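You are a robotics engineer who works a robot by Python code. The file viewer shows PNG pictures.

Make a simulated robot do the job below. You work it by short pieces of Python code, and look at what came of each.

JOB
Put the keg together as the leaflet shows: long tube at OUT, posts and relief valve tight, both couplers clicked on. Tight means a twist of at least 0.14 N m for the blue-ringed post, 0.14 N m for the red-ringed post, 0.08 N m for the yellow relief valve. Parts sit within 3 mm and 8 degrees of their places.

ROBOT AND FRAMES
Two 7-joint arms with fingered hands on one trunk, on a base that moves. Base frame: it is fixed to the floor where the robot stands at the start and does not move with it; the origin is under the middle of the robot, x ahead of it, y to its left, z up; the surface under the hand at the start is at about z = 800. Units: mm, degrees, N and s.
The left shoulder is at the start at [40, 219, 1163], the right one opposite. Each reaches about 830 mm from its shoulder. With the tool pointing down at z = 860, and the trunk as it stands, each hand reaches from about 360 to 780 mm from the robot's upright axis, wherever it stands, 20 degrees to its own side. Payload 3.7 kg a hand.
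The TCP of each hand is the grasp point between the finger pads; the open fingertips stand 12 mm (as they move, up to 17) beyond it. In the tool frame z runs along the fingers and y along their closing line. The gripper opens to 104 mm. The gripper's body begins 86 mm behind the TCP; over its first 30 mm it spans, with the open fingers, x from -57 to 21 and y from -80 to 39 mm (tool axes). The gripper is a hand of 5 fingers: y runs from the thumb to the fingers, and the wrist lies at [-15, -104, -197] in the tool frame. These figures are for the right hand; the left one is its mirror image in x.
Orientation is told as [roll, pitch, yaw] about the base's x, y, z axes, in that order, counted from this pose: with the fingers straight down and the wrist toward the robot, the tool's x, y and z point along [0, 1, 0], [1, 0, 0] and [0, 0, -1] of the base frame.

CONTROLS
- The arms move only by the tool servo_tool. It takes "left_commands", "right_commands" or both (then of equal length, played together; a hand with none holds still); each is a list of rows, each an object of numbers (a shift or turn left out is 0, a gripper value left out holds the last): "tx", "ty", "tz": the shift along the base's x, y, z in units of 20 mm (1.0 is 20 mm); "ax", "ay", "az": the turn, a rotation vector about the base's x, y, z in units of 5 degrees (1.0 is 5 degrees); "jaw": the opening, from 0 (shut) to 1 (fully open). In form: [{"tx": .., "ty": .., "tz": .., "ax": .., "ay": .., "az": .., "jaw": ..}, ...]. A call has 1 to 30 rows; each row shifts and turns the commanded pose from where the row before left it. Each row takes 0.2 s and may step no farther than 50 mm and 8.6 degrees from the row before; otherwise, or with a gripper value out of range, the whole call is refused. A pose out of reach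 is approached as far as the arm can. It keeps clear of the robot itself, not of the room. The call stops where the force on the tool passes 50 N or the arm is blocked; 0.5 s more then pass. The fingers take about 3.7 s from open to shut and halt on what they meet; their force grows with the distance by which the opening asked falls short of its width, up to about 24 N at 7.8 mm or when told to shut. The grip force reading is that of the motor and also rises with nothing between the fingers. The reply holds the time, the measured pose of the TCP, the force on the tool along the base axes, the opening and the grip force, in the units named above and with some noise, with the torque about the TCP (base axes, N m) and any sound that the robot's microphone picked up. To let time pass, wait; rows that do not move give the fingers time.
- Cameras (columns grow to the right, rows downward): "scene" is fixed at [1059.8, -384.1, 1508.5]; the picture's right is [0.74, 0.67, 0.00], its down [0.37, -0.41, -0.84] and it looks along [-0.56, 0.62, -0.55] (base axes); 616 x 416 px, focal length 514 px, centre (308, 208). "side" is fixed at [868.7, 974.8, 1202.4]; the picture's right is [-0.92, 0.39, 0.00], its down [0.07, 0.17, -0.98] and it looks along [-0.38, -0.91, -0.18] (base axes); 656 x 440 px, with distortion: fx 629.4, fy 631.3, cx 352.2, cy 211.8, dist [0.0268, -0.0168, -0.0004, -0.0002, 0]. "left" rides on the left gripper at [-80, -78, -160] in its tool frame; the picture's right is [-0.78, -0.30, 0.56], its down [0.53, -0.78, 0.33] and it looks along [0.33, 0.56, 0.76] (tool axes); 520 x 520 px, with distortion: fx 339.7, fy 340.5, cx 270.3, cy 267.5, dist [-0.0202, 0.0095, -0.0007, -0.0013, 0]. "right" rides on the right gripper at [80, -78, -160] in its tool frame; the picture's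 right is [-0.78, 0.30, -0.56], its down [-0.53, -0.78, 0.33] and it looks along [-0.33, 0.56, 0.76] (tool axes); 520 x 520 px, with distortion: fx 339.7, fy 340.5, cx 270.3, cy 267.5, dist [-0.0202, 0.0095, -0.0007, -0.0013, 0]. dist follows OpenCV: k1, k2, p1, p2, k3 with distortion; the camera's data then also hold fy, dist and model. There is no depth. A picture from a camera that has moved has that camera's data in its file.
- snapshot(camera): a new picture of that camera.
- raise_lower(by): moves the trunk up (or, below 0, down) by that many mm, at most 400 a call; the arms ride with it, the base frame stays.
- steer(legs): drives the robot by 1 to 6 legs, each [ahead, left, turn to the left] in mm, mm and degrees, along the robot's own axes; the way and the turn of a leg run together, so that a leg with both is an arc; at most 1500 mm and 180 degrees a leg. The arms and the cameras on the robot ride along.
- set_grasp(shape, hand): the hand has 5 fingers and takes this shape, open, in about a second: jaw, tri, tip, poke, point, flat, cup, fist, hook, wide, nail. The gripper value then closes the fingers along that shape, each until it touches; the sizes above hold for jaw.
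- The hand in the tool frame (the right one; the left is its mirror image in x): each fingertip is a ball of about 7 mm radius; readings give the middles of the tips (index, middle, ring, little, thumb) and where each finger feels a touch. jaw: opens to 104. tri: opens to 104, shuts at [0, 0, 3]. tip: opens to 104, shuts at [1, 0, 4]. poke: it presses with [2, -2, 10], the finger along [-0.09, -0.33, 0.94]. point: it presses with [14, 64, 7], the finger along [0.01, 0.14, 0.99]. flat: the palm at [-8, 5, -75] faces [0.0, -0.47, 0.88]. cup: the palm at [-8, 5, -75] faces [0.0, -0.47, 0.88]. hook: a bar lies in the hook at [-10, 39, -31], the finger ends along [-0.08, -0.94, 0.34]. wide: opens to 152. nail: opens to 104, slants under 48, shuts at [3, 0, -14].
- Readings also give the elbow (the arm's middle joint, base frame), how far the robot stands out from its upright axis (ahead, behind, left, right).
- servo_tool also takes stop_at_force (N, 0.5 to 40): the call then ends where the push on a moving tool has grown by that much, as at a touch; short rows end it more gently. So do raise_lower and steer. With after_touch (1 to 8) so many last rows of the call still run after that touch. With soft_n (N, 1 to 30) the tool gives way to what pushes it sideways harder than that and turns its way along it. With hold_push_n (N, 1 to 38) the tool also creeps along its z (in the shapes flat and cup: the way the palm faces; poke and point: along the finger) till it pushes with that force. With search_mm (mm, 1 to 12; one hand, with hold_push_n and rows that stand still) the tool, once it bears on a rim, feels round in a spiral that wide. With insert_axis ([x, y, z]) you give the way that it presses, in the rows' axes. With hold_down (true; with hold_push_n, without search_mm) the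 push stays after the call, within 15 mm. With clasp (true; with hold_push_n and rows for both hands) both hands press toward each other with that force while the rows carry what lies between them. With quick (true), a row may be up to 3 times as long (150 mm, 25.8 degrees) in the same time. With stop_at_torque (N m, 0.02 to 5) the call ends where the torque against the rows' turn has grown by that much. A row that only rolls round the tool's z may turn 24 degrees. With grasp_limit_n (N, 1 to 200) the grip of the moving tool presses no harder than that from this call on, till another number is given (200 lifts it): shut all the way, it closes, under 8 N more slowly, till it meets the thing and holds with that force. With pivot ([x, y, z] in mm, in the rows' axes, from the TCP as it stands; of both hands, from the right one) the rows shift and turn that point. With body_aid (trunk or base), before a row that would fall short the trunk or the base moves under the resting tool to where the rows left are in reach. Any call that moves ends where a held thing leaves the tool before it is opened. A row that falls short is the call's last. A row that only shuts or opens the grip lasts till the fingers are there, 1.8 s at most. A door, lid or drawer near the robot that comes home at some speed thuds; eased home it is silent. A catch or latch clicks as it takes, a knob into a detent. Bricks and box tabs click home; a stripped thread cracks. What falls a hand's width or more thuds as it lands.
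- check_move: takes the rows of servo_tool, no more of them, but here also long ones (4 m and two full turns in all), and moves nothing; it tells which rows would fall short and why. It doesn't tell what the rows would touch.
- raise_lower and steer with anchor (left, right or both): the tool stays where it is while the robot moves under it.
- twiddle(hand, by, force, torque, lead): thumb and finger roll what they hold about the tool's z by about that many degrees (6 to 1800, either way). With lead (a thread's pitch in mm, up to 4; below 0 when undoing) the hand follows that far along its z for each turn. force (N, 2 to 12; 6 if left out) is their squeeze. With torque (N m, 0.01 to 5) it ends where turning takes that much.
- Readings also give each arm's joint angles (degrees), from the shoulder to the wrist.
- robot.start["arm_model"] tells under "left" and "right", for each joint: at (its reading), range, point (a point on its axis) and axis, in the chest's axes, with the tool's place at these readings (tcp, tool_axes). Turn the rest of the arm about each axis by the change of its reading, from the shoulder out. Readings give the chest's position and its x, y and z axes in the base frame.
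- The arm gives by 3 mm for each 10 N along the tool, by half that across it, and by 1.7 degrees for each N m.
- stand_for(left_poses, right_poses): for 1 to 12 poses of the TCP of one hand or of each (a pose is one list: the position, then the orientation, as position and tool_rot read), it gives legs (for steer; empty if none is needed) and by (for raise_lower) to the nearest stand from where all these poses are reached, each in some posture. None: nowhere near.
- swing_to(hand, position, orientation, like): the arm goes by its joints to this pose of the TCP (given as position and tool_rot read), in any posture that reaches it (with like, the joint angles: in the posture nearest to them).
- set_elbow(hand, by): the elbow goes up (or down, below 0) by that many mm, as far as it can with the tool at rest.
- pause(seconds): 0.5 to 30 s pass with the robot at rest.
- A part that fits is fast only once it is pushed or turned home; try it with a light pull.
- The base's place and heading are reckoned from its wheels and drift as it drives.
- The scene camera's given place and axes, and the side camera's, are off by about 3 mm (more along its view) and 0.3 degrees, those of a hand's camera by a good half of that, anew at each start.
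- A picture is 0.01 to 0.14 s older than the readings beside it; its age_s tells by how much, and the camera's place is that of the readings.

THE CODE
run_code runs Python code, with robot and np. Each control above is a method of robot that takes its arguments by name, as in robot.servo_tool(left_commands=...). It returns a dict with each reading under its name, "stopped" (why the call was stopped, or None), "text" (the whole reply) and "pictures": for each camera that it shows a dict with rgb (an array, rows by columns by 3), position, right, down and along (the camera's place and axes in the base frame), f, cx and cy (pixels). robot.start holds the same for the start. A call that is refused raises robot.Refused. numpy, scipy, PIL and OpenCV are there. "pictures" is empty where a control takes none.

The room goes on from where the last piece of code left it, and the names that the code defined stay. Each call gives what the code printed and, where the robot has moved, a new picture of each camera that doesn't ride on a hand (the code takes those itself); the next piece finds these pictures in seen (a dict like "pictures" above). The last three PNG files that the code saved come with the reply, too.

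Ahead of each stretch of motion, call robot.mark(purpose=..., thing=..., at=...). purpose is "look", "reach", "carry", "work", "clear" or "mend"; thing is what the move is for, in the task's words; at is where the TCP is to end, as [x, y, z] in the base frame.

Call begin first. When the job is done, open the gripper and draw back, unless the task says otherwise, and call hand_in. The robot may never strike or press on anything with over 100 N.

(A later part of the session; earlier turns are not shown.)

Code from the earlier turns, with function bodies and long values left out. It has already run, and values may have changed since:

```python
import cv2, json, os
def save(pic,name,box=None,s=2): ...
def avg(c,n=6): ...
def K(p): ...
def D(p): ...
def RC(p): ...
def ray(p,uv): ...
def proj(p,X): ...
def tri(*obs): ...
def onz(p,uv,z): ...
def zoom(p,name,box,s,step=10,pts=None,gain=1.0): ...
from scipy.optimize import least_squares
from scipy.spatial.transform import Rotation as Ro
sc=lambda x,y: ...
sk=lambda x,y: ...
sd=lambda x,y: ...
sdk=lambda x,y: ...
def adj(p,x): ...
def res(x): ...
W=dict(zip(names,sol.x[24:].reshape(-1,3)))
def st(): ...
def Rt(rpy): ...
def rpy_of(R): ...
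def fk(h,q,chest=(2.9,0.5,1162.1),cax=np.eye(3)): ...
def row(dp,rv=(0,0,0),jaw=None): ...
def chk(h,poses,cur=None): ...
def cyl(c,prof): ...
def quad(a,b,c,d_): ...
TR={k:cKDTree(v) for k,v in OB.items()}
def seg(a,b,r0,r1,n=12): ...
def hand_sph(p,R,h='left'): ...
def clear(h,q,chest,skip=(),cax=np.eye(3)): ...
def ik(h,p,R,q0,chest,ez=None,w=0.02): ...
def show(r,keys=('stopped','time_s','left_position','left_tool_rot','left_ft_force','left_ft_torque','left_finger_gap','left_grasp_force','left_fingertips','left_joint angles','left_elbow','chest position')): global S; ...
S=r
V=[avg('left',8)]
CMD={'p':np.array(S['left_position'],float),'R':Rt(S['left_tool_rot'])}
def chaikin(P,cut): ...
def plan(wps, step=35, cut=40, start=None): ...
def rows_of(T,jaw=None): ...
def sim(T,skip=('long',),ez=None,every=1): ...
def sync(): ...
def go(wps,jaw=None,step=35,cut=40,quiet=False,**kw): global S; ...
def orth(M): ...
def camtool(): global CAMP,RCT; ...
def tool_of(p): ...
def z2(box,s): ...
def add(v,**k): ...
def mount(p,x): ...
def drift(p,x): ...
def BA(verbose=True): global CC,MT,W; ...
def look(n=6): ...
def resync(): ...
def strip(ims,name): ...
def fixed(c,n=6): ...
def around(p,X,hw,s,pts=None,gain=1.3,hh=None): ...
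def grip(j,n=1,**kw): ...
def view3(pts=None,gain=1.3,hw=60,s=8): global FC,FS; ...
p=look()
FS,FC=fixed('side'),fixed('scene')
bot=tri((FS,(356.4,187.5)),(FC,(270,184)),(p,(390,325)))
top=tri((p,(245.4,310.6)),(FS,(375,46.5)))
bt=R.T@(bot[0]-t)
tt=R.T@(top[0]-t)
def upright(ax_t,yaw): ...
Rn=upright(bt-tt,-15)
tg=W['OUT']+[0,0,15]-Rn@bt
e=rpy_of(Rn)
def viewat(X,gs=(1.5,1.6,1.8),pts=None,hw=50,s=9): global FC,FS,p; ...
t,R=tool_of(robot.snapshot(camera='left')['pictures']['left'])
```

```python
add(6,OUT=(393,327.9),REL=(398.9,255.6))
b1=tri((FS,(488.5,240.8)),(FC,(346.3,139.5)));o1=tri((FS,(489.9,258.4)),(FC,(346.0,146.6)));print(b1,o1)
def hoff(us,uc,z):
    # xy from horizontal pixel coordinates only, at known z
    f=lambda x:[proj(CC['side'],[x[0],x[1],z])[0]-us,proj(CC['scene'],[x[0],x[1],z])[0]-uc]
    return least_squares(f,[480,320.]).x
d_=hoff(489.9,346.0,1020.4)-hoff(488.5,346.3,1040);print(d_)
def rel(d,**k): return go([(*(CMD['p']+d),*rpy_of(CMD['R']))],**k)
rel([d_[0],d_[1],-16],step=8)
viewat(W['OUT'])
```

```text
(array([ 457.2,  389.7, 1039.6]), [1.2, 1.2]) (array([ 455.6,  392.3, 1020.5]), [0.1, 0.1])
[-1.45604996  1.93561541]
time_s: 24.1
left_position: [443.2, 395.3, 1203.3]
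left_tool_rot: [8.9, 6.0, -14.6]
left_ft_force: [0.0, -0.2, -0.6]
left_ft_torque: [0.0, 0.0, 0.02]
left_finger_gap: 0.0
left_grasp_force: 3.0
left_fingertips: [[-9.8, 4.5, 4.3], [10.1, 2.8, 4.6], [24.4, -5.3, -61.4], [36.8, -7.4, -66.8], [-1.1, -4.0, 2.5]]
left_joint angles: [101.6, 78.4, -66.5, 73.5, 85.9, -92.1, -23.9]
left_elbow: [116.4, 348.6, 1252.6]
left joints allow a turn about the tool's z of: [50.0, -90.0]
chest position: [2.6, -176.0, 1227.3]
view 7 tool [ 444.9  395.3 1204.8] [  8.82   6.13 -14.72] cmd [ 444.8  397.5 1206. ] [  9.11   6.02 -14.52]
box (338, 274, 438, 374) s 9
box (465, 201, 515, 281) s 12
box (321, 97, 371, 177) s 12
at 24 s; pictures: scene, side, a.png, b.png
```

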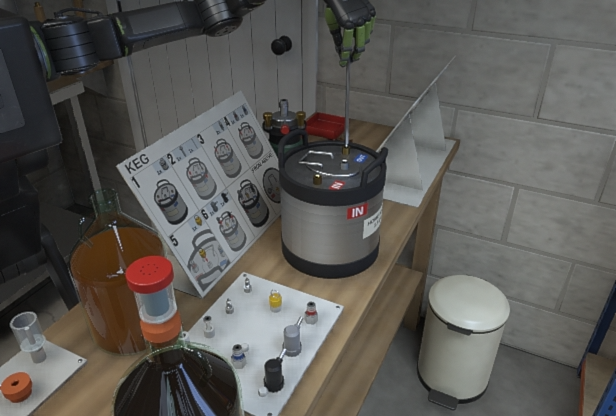

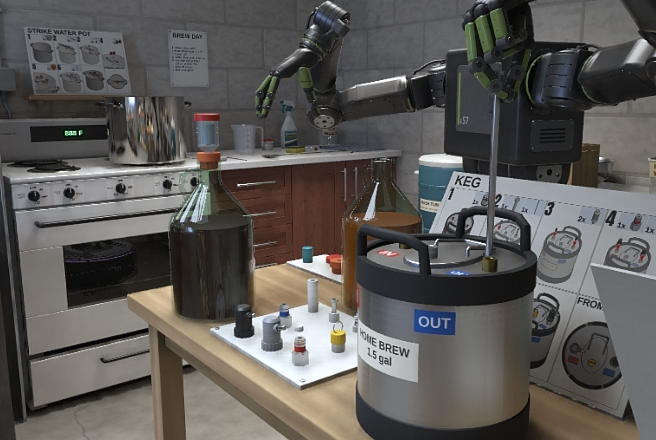

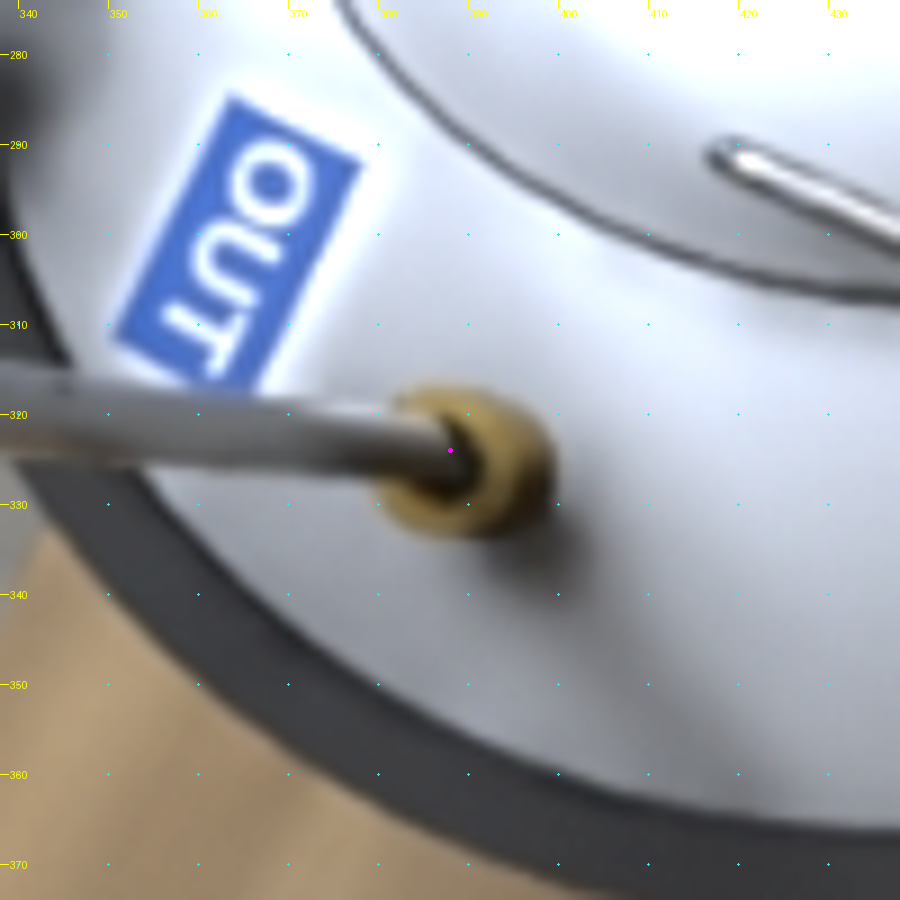

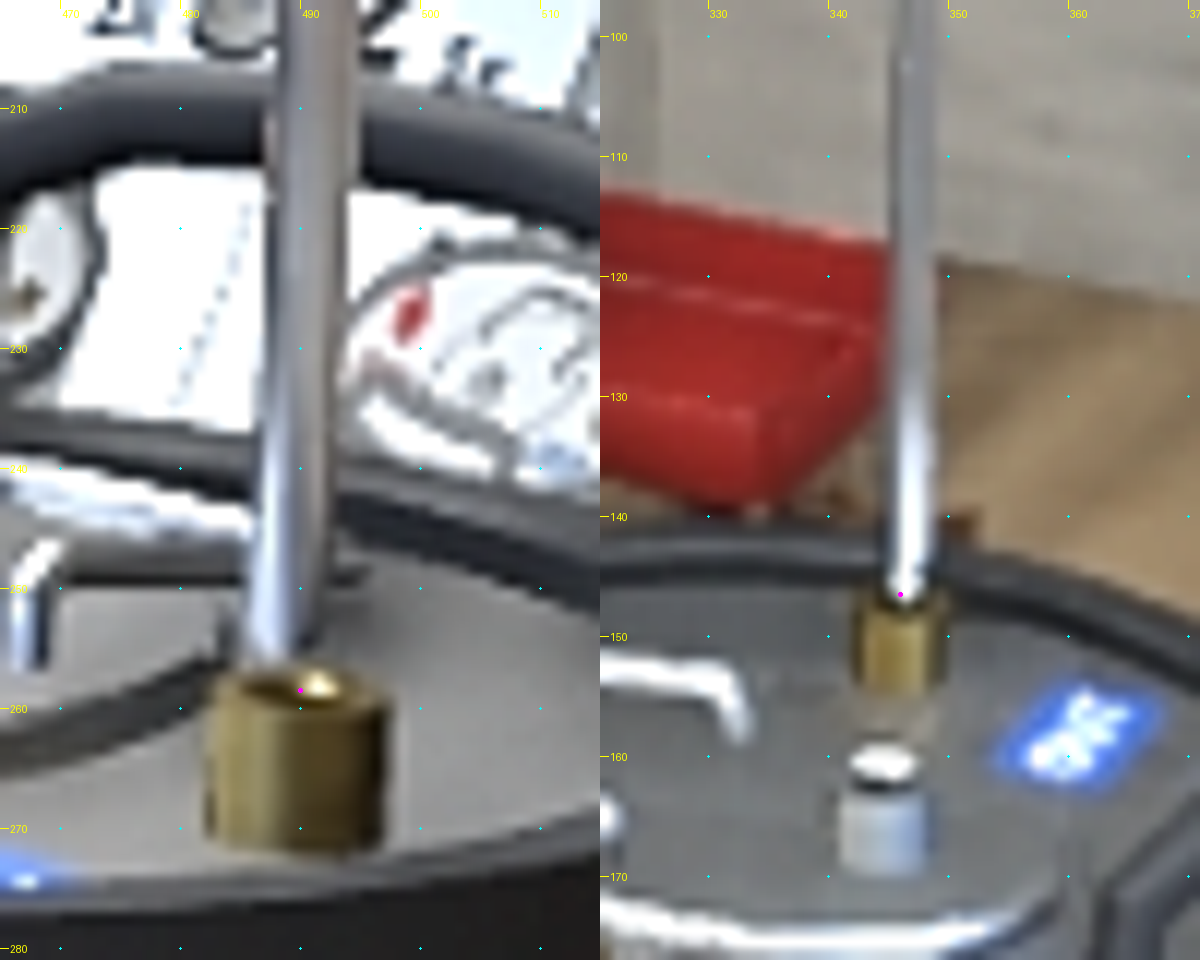

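```python
add(7,OUT=(387.5,325.3))
d_=hoff(489.9,346.0,1020.4)-hoff(488.1,346.5,1023);print(d_)
def steps(ds,jaw=None,**kw):
    rows=[row(d[:3],d[3:] if len(d)>3 else (0,0,0),jaw) for d in ds]
    r=robot.servo_tool(left_commands=rows,**kw);show(r)
    if r['stopped'] or 'hold_push_n' in kw or 'soft_n' in kw: resync()
    else:
        for d in ds:
            CMD['p']=CMD['p']+np.array(d[:3],float)
            if len(d)>3: CMD['R']=Ro.from_rotvec(np.radians(d[3:])).as_matrix()@CMD['R']
    return r
steps([(d_[0],d_[1],0),(0,0,-1),(0,0,-1.5),(0,0,-2),(0,0,-2),(0,0,-2)],stop_at_force=2)
viewat(W['OUT'])
```

```text
[-1.94645333  0.87978049]
time_s: 25.9
left_position: [442.2, 396.3, 1194.7]
left_tool_rot: [8.9, 6.0, -14.6]
left_ft_force: [-0.8, 0.5, -0.6]
left_ft_torque: [0.01, 0.02, 0.01]
left_finger_gap: 0.0
left_grasp_force: 2.7
left_fingertips: [[-9.8, 4.5, 4.3], [10.1, 2.8, 4.6], [24.4, -5.3, -61.4], [36.8, -7.4, -66.8], [-1.1, -4.0, 2.5]]
left_joint angles: [100.4, 79.6, -66.7, 74.6, 86.5, -90.8, -23.9]
left_elbow: [111.0, 347.8, 1248.6]
left joints allow a turn about the tool's z of: [50.0, -90.0]
chest position: [2.5, -175.9, 1227.3]
view 8 tool [ 441.4  396.4 1196.2] [  8.87   6.19 -14.71] cmd [ 442.9  398.4 1197.5] [  9.11   6.02 -14.52]
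box (333, 270, 433, 370) s 9
box (465, 201, 515, 281) s 12
box (321, 97, 371, 177) s 12
at 26 s; pictures: scene, side, a.png, b.png
```

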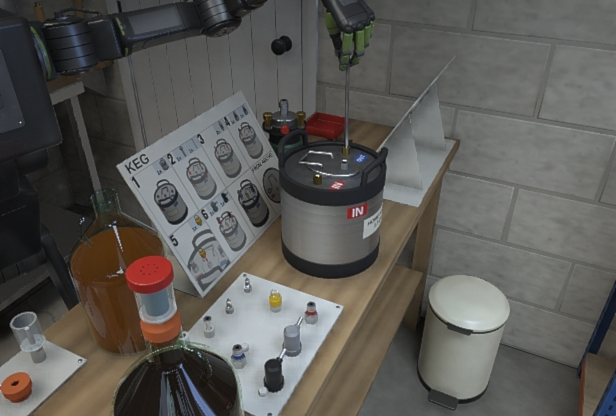

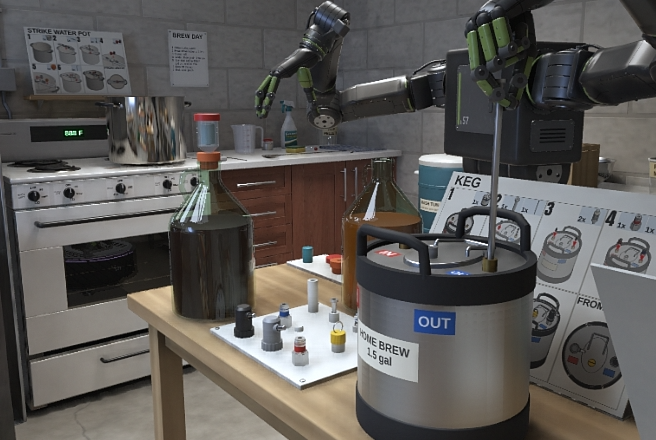

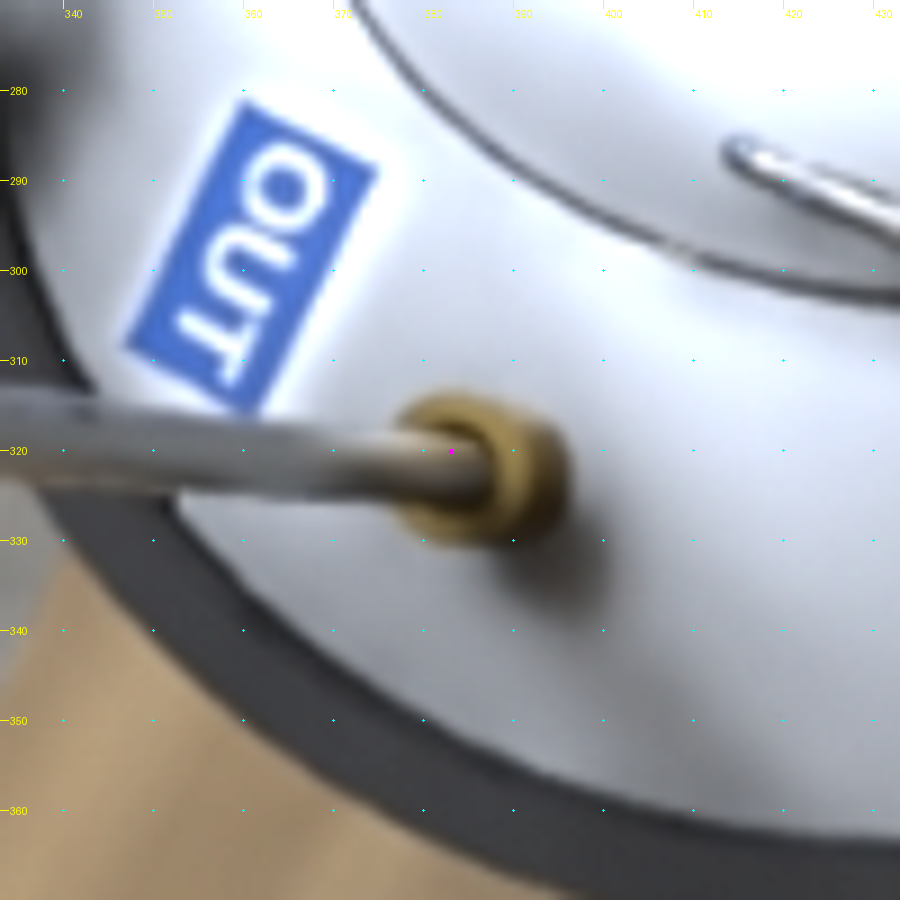

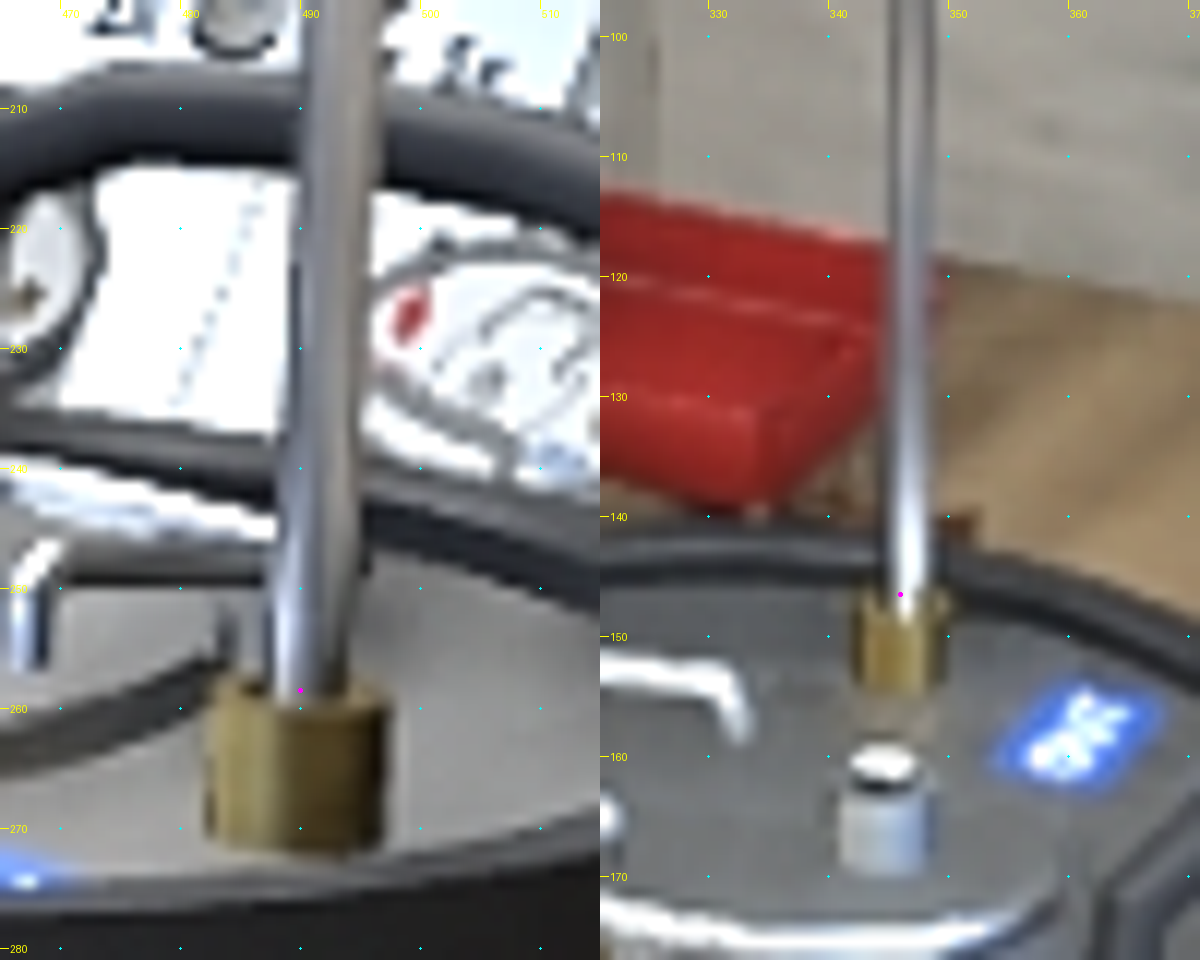

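```python
add(8,OUT=(383.2,322))
rel([2,-0.5,-160],step=16,stop_at_force=5)
viewat(W['OUT'],hw=60,s=8)
```

```text
time_s: 32.9
left_position: [444.1, 396.8, 1037.1]
left_tool_rot: [9.0, 5.9, -14.5]
left_ft_force: [1.4, 2.1, 2.9]
left_ft_torque: [0.07, 0.04, 0.01]
left_finger_gap: 0.0
left_grasp_force: 2.6
left_fingertips: [[-10.2, 3.0, 3.4], [9.2, 1.1, 3.5], [24.4, -5.3, -61.4], [36.8, -7.4, -66.8], [-0.9, -4.3, 2.1]]
left_touch: [[-3.6, 7.8, -18.2], [3.8, 6.0, -1.9], -, -, -]
left_joint angles: [79.7, 88.4, -76.0, 84.2, 92.6, -61.4, -23.2]
left_elbow: [64.9, 358.8, 1228.8]
left joints allow a turn about the tool's z of: [80.0, -200.0]
chest position: [2.5, -176.0, 1227.3]
view 9 tool [ 445.2  397.  1038.4] [  8.89   5.94 -14.6 ] cmd [ 444.9  397.9 1037.5] [  9.11   6.02 -14.52]
box (231, 252, 351, 372) s 8
box (465, 201, 515, 281) s 12
box (321, 97, 371, 177) s 12
at 33 s; pictures: scene, side, a.png, b.png
```

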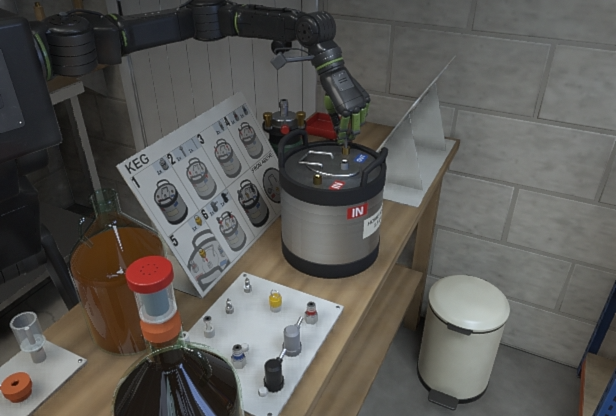

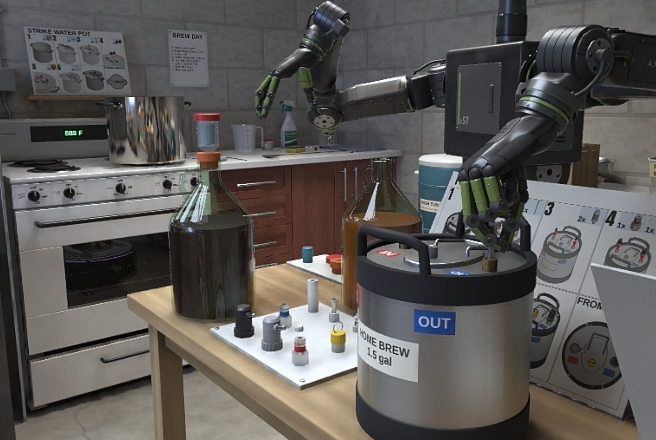

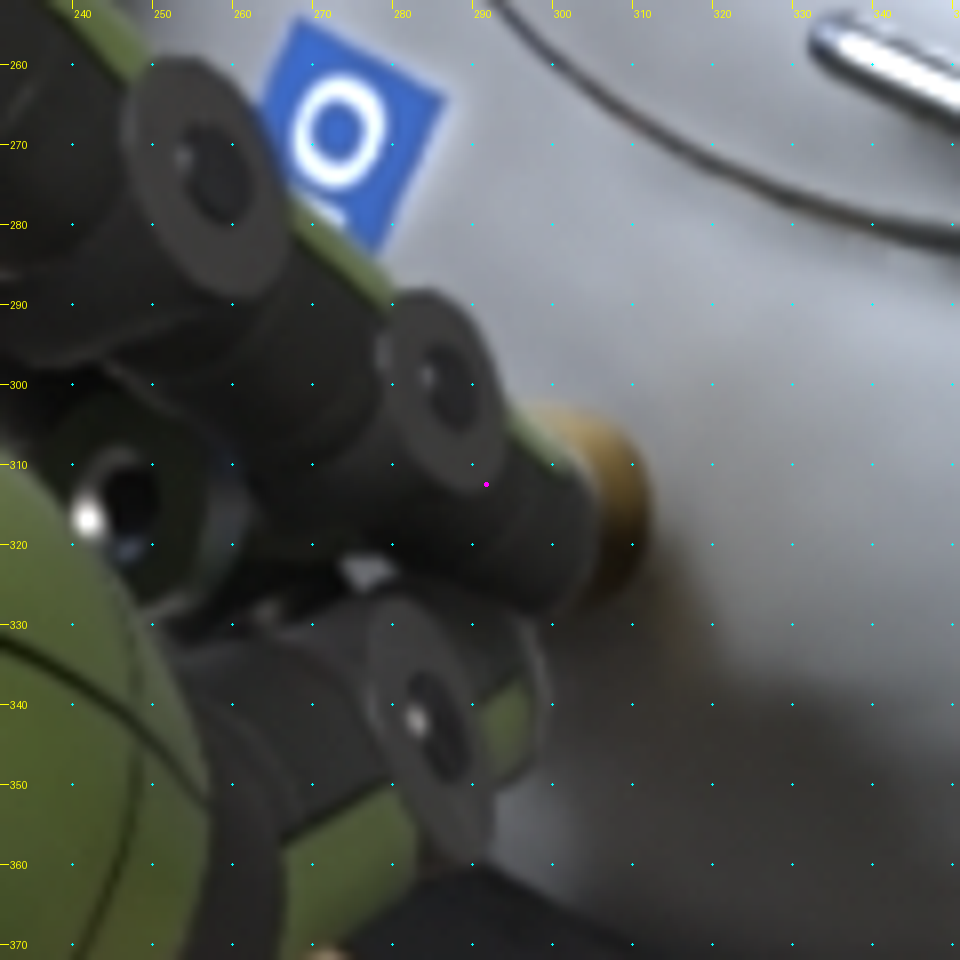

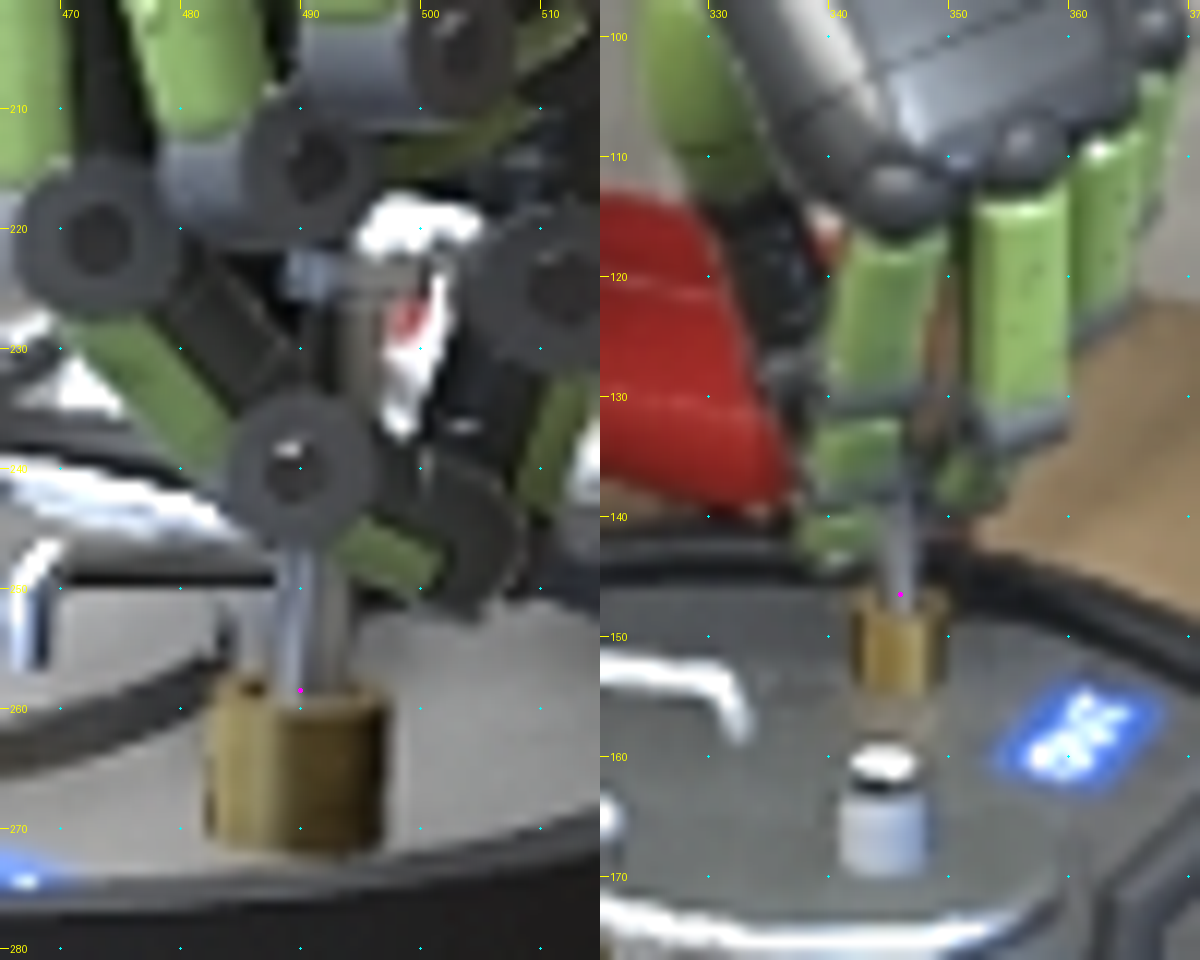

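```python
robot.mark(purpose='clear',thing='long tube',at=[446,397,1033])
rows=[row((0.4,0.3,-2.5)),row((0.4,0.3,-2.5)),{'jaw':0.42}]
r=robot.servo_tool(left_commands=rows);show(r);CMD['p']=CMD['p']+[.8,.6,-5]
viewat(W['OUT'],hw=60,s=8)
```

```text
time_s: 34.8
left_position: [444.8, 397.6, 1030.7]
left_tool_rot: [8.9, 6.0, -14.6]
left_ft_force: [0.2, -0.9, 0.1]
left_ft_torque: [0.01, 0.01, -0.03]
left_finger_gap: 43.5
left_grasp_force: 0.0
left_fingertips: [[-8.4, 29.1, 4.2], [8.9, 28.8, 3.8], [25.5, -7.0, -55.5], [36.5, -9.3, -62.2], [-0.7, -30.4, 3.1]]
left_joint angles: [79.0, 88.2, -76.5, 83.8, 92.9, -60.6, -23.6]
left_elbow: [70.2, 357.7, 1225.9]
left joints allow a turn about the tool's z of: [80.0, -200.0]
chest position: [2.3, -176.0, 1227.3]
view 10 tool [ 444.5  396.6 1031.2] [  8.77   6.09 -14.74] cmd [ 445.7  398.5 1032.5] [  9.11   6.02 -14.52]
box (223, 251, 343, 371) s 8
box (465, 201, 515, 281) s 12
box (321, 97, 371, 177) s 12
at 35 s; pictures: scene, side, a.png, b.png
```

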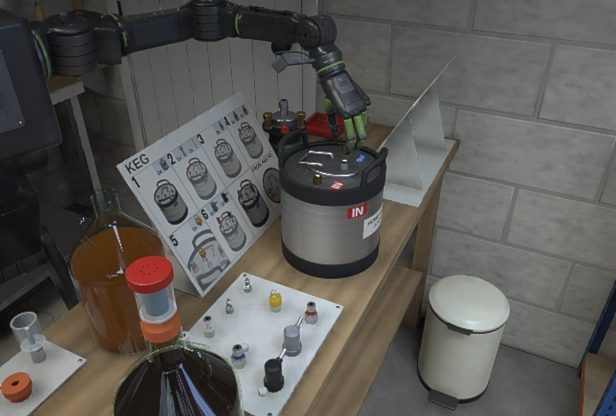

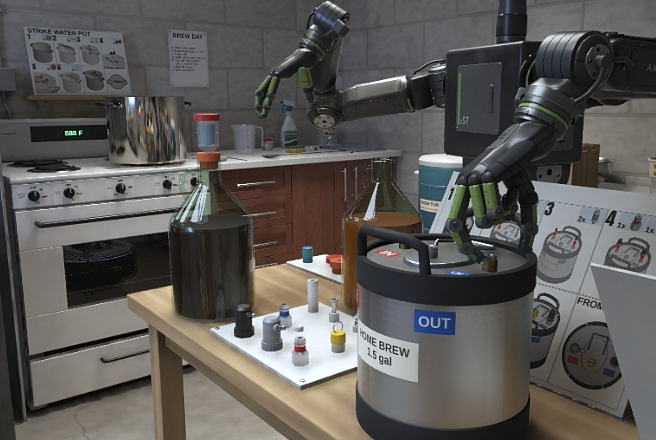

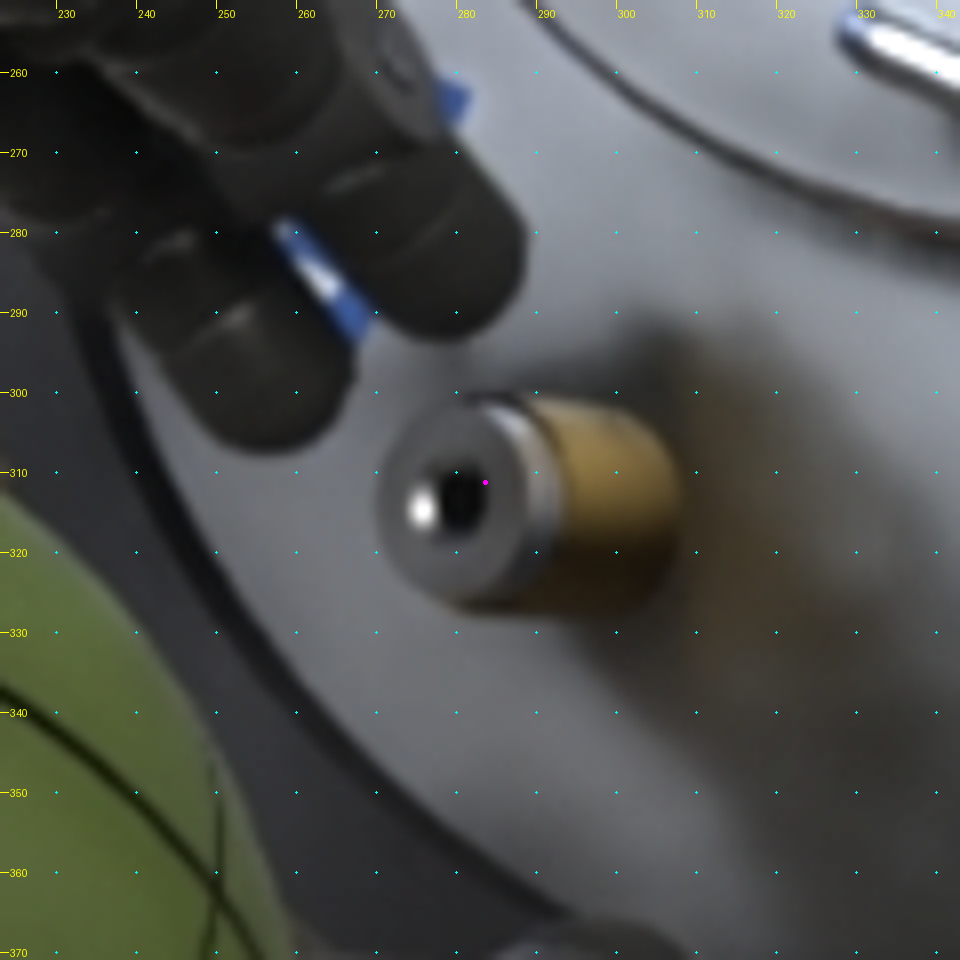

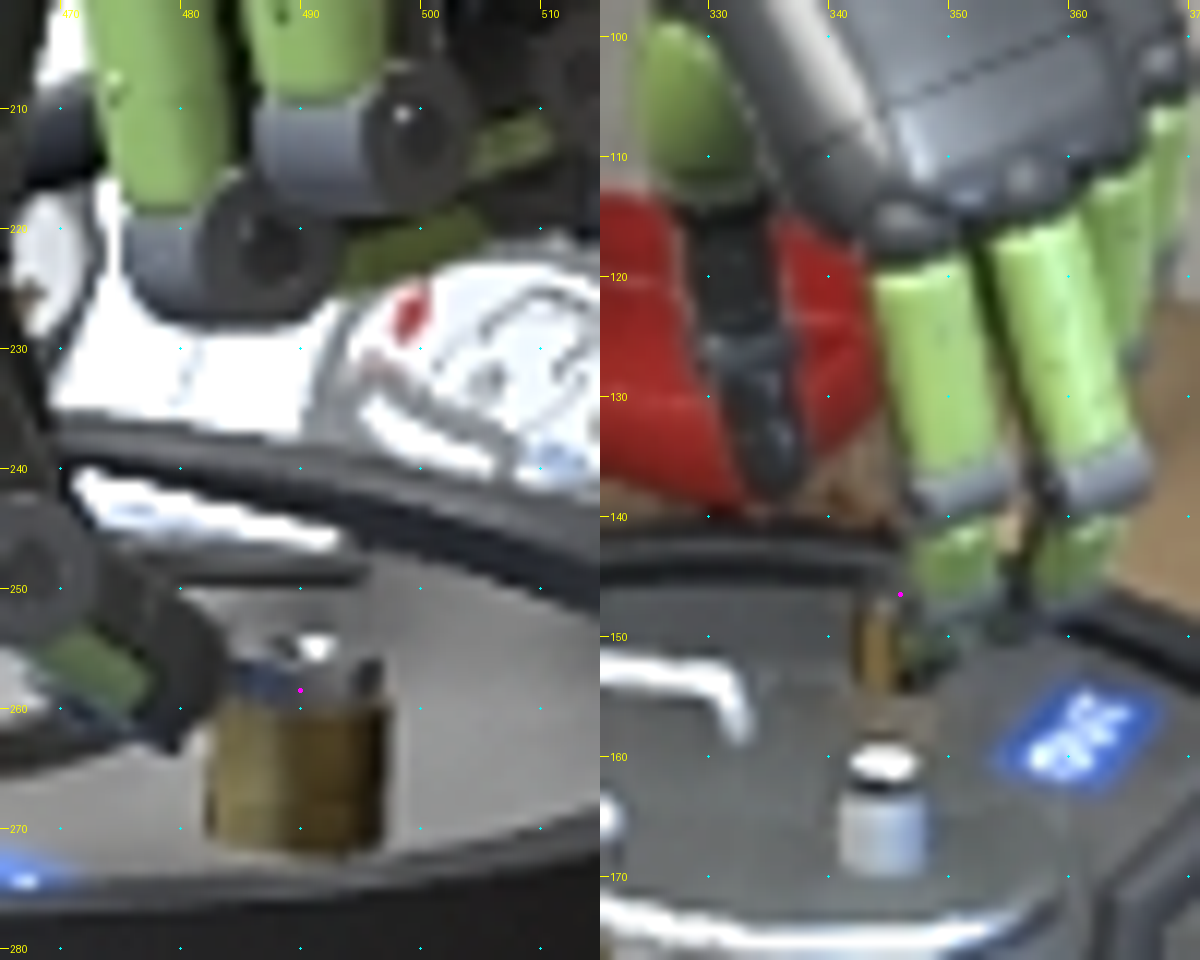

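```python
print('OUT flange',onz(p,(279.7,313.9),1024.5))
def clear(h,q,chest,skip=(),cax=np.eye(3)):
    p,R,pts,ax=fk(h,q,chest,cax)
    S=hand_sph(p,R,h);S['fore']=seg(pts[3],pts[5],48,38);S['upper']=seg(pts[1],pts[3],52,52)+[(pts[3],66)]
    out=[]
    for n,sp in S.items():
        c=np.array([a for a,b in sp]);r=np.array([b for a,b in sp])
        for k,t in TR.items():
            if k in skip: continue
            out.append((round(float((t.query(c)[0]-r).min())),n,k))
    return sorted(out)
robot.mark(purpose='reach',thing='short tube',at=[487,-24,843])
resync()
wp=[(446,396,1100,6,4,-15),(495,120,1100,-45),(500,10,1020,-80),(487,-24.5,930,-82),(487,-24.5,843,-82)]
sim(plan(wp))
go([(446,396,1100,6,4,-15),(495,120,1100,-45)],cut=50)
r=robot.set_grasp(shape='tip',hand='left');show(r)
p=look();save(p,'a.png',s=2)
sim(plan(wp[2:]))
```

```text
OUT flange [ 454.   393.7 1024.5]
worst ((25, 'upper', 'leaf'), [487.0, -24.0, 843.0, 0.0, 0.0, -82.0], np.float64(0.0)) end [(25, 'upper', 'leaf'), (41, 'palm', 'amber'), (43, 'cam', 'amber')] elbow [ 255.  245. 1112.]
time_s: 38.8
left_position: [495.0, 122.6, 1100.5]
left_tool_rot: [0.4, -0.3, -44.7]
left_ft_force: [-0.6, 0.3, -0.4]
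left_ft_torque: [0.01, 0.0, -0.01]
left_finger_gap: 43.4
left_grasp_force: 0.1
left_fingertips: [[-7.9, 28.8, 3.8], [8.9, 28.8, 3.8], [25.5, -7.0, -55.5], [36.5, -9.3, -62.2], [-0.7, -30.4, 3.1]]
left_joint angles: [87.3, 68.8, -73.6, 99.0, 100.4, -67.6, -15.6]
left_elbow: [170.3, 330.9, 1226.4]
left joints allow a turn about the tool's z of: [140.0, -200.0]
chest position: [3.5, -177.6, 1227.6]
time_s: 39.7
left_position: [495.0, 122.5, 1100.4]
left_tool_rot: [0.4, -0.3, -44.7]
left_ft_force: [0.0, -0.2, 1.0]
left_ft_torque: [0.01, 0.0, 0.01]
left_finger_gap: 93.7
left_grasp_force: 0.1
left_fingertips: [[-0.3, 54.6, 3.0], [9.4, -4.0, -42.4], [25.5, -7.0, -55.5], [36.5, -9.3, -62.2], [0.3, -58.5, 2.1]]
left_joint angles: [87.3, 68.7, -73.6, 99.0, 100.4, -67.6, -15.6]
left_elbow: [170.3, 330.9, 1226.4]
chest position: [3.5, -177.6, 1227.6]
view 11 tool [ 495.9  121.2 1099.4] [  0.26  -0.36 -44.76] cmd [ 495.  120. 1100.] [  0.   0. -45.]
worst ((32, 'upper', 'leaf'), [487.0, -24.0, 843.0, 0.0, 0.0, -82.0], np.float64(0.0)) end [(32, 'upper', 'leaf'), (41, 'palm', 'amber'), (43, 'cam', 'amber')] elbow [ 257.  246. 1119.]
at 41 s; pictures: scene, side, a.png
```

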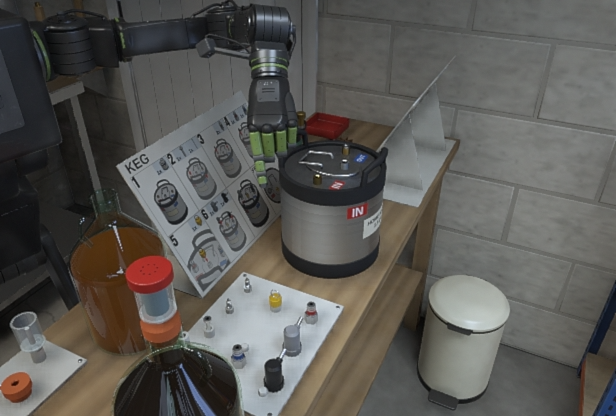

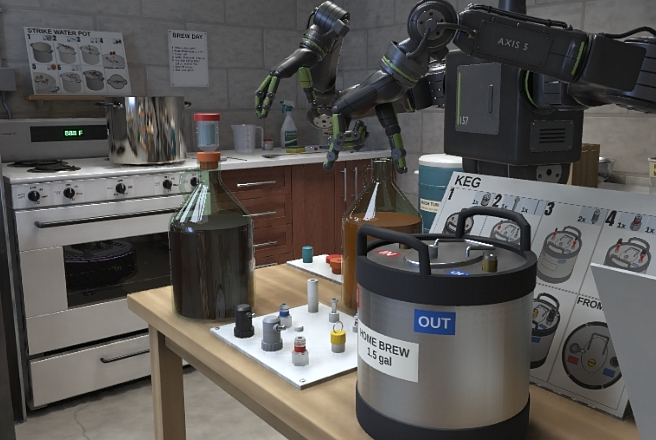

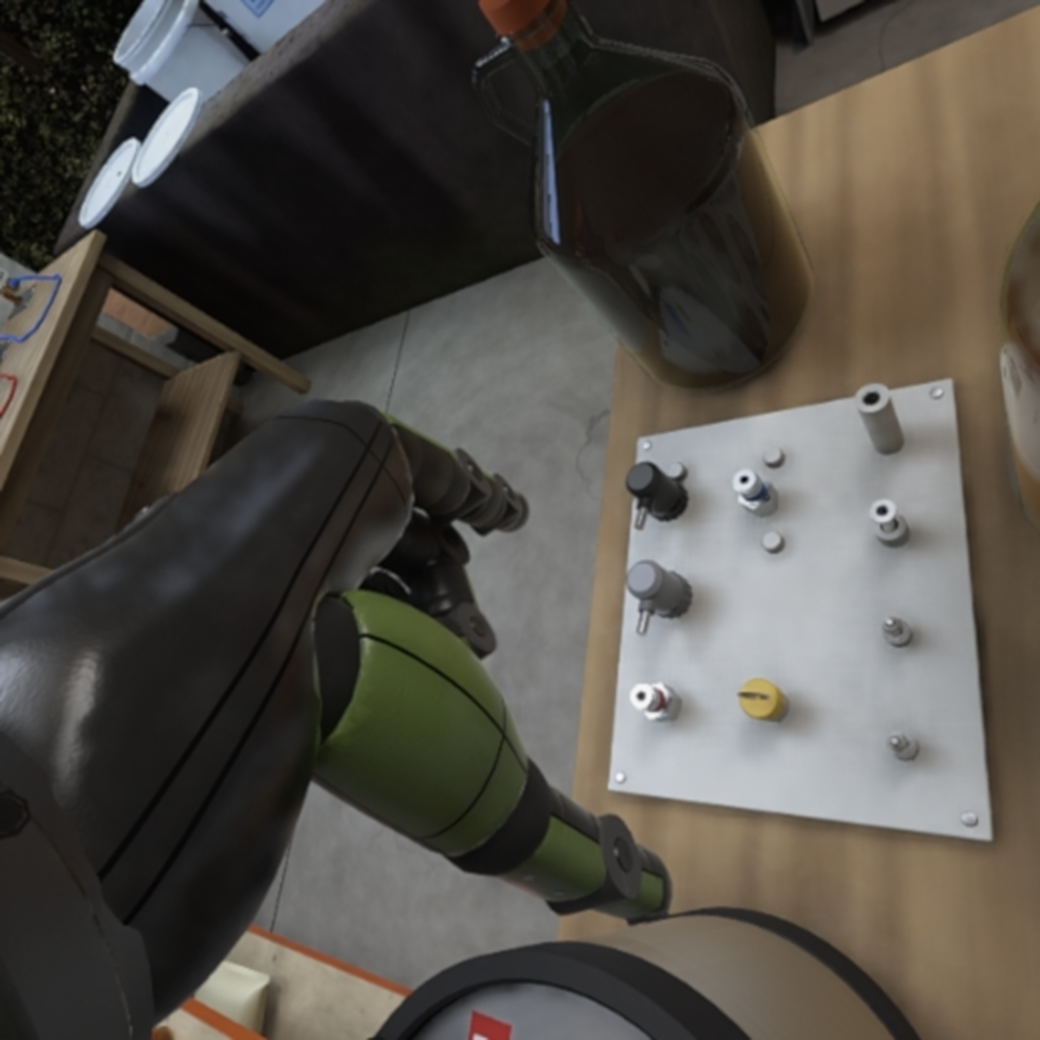

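```python
zoom(p,'c.png',(295,180,505,425),5,pts=np.array(list(W.values())))
go([(503,10,1020,-78),(487,-24.5,940,-82),(487,-24.5,890,-82)],jaw=0.26,step=25)
p=look();save(p,'a.png',s=2)
print(clear('left',S['left_joint angles'],np.array(S['chest position']),('long',))[:5]);sim(plan([(487,-24.5,843,-82)]))
around(p,W['short'],80,6,pts=np.array(list(W.values())),gain=1).save('b.png')
```

```text
time_s: 46.9
left_position: [485.8, -24.1, 889.1]
left_tool_rot: [0.3, -0.1, -81.8]
left_ft_force: [0.1, -0.2, 0.7]
left_ft_torque: [-0.03, 0.03, 0.02]
left_finger_gap: 24.4
left_grasp_force: 0.1
left_fingertips: [[0.3, 19.6, 4.7], [9.3, -4.1, -46.6], [25.0, -7.2, -55.0], [37.1, -8.0, -62.0], [-0.2, -20.9, 2.5]]
left_joint angles: [67.0, 46.4, -82.1, 87.9, 103.0, -54.0, -52.0]
left_elbow: [254.7, 258.4, 1142.4]
left joints allow a turn about the tool's z of: [130.0, -200.0]
chest position: [3.9, -176.9, 1229.2]
view 12 tool [487.1 -24.2 889.3] [  0.22  -0.1  -81.79] cmd [487.  -24.5 890. ] [  0.   0. -82.]
[(40, 'palm', 'amber'), (44, 'fing', 'amber'), (49, 'upper', 'leaf'), (59, 'fore', 'handles'), (67, 'cam', 'amber')]
worst ((33, 'upper', 'leaf'), [487.0, -24.0, 843.0, 0.0, 0.0, -82.0], np.float64(0.0)) end [(33, 'upper', 'leaf'), (41, 'palm', 'amber'), (43, 'cam', 'amber')] elbow [ 258.  246. 1120.]
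box (231, 260, 391, 420) s 6
at 47 s; pictures: scene, side, c.png, a.png, b.png
```

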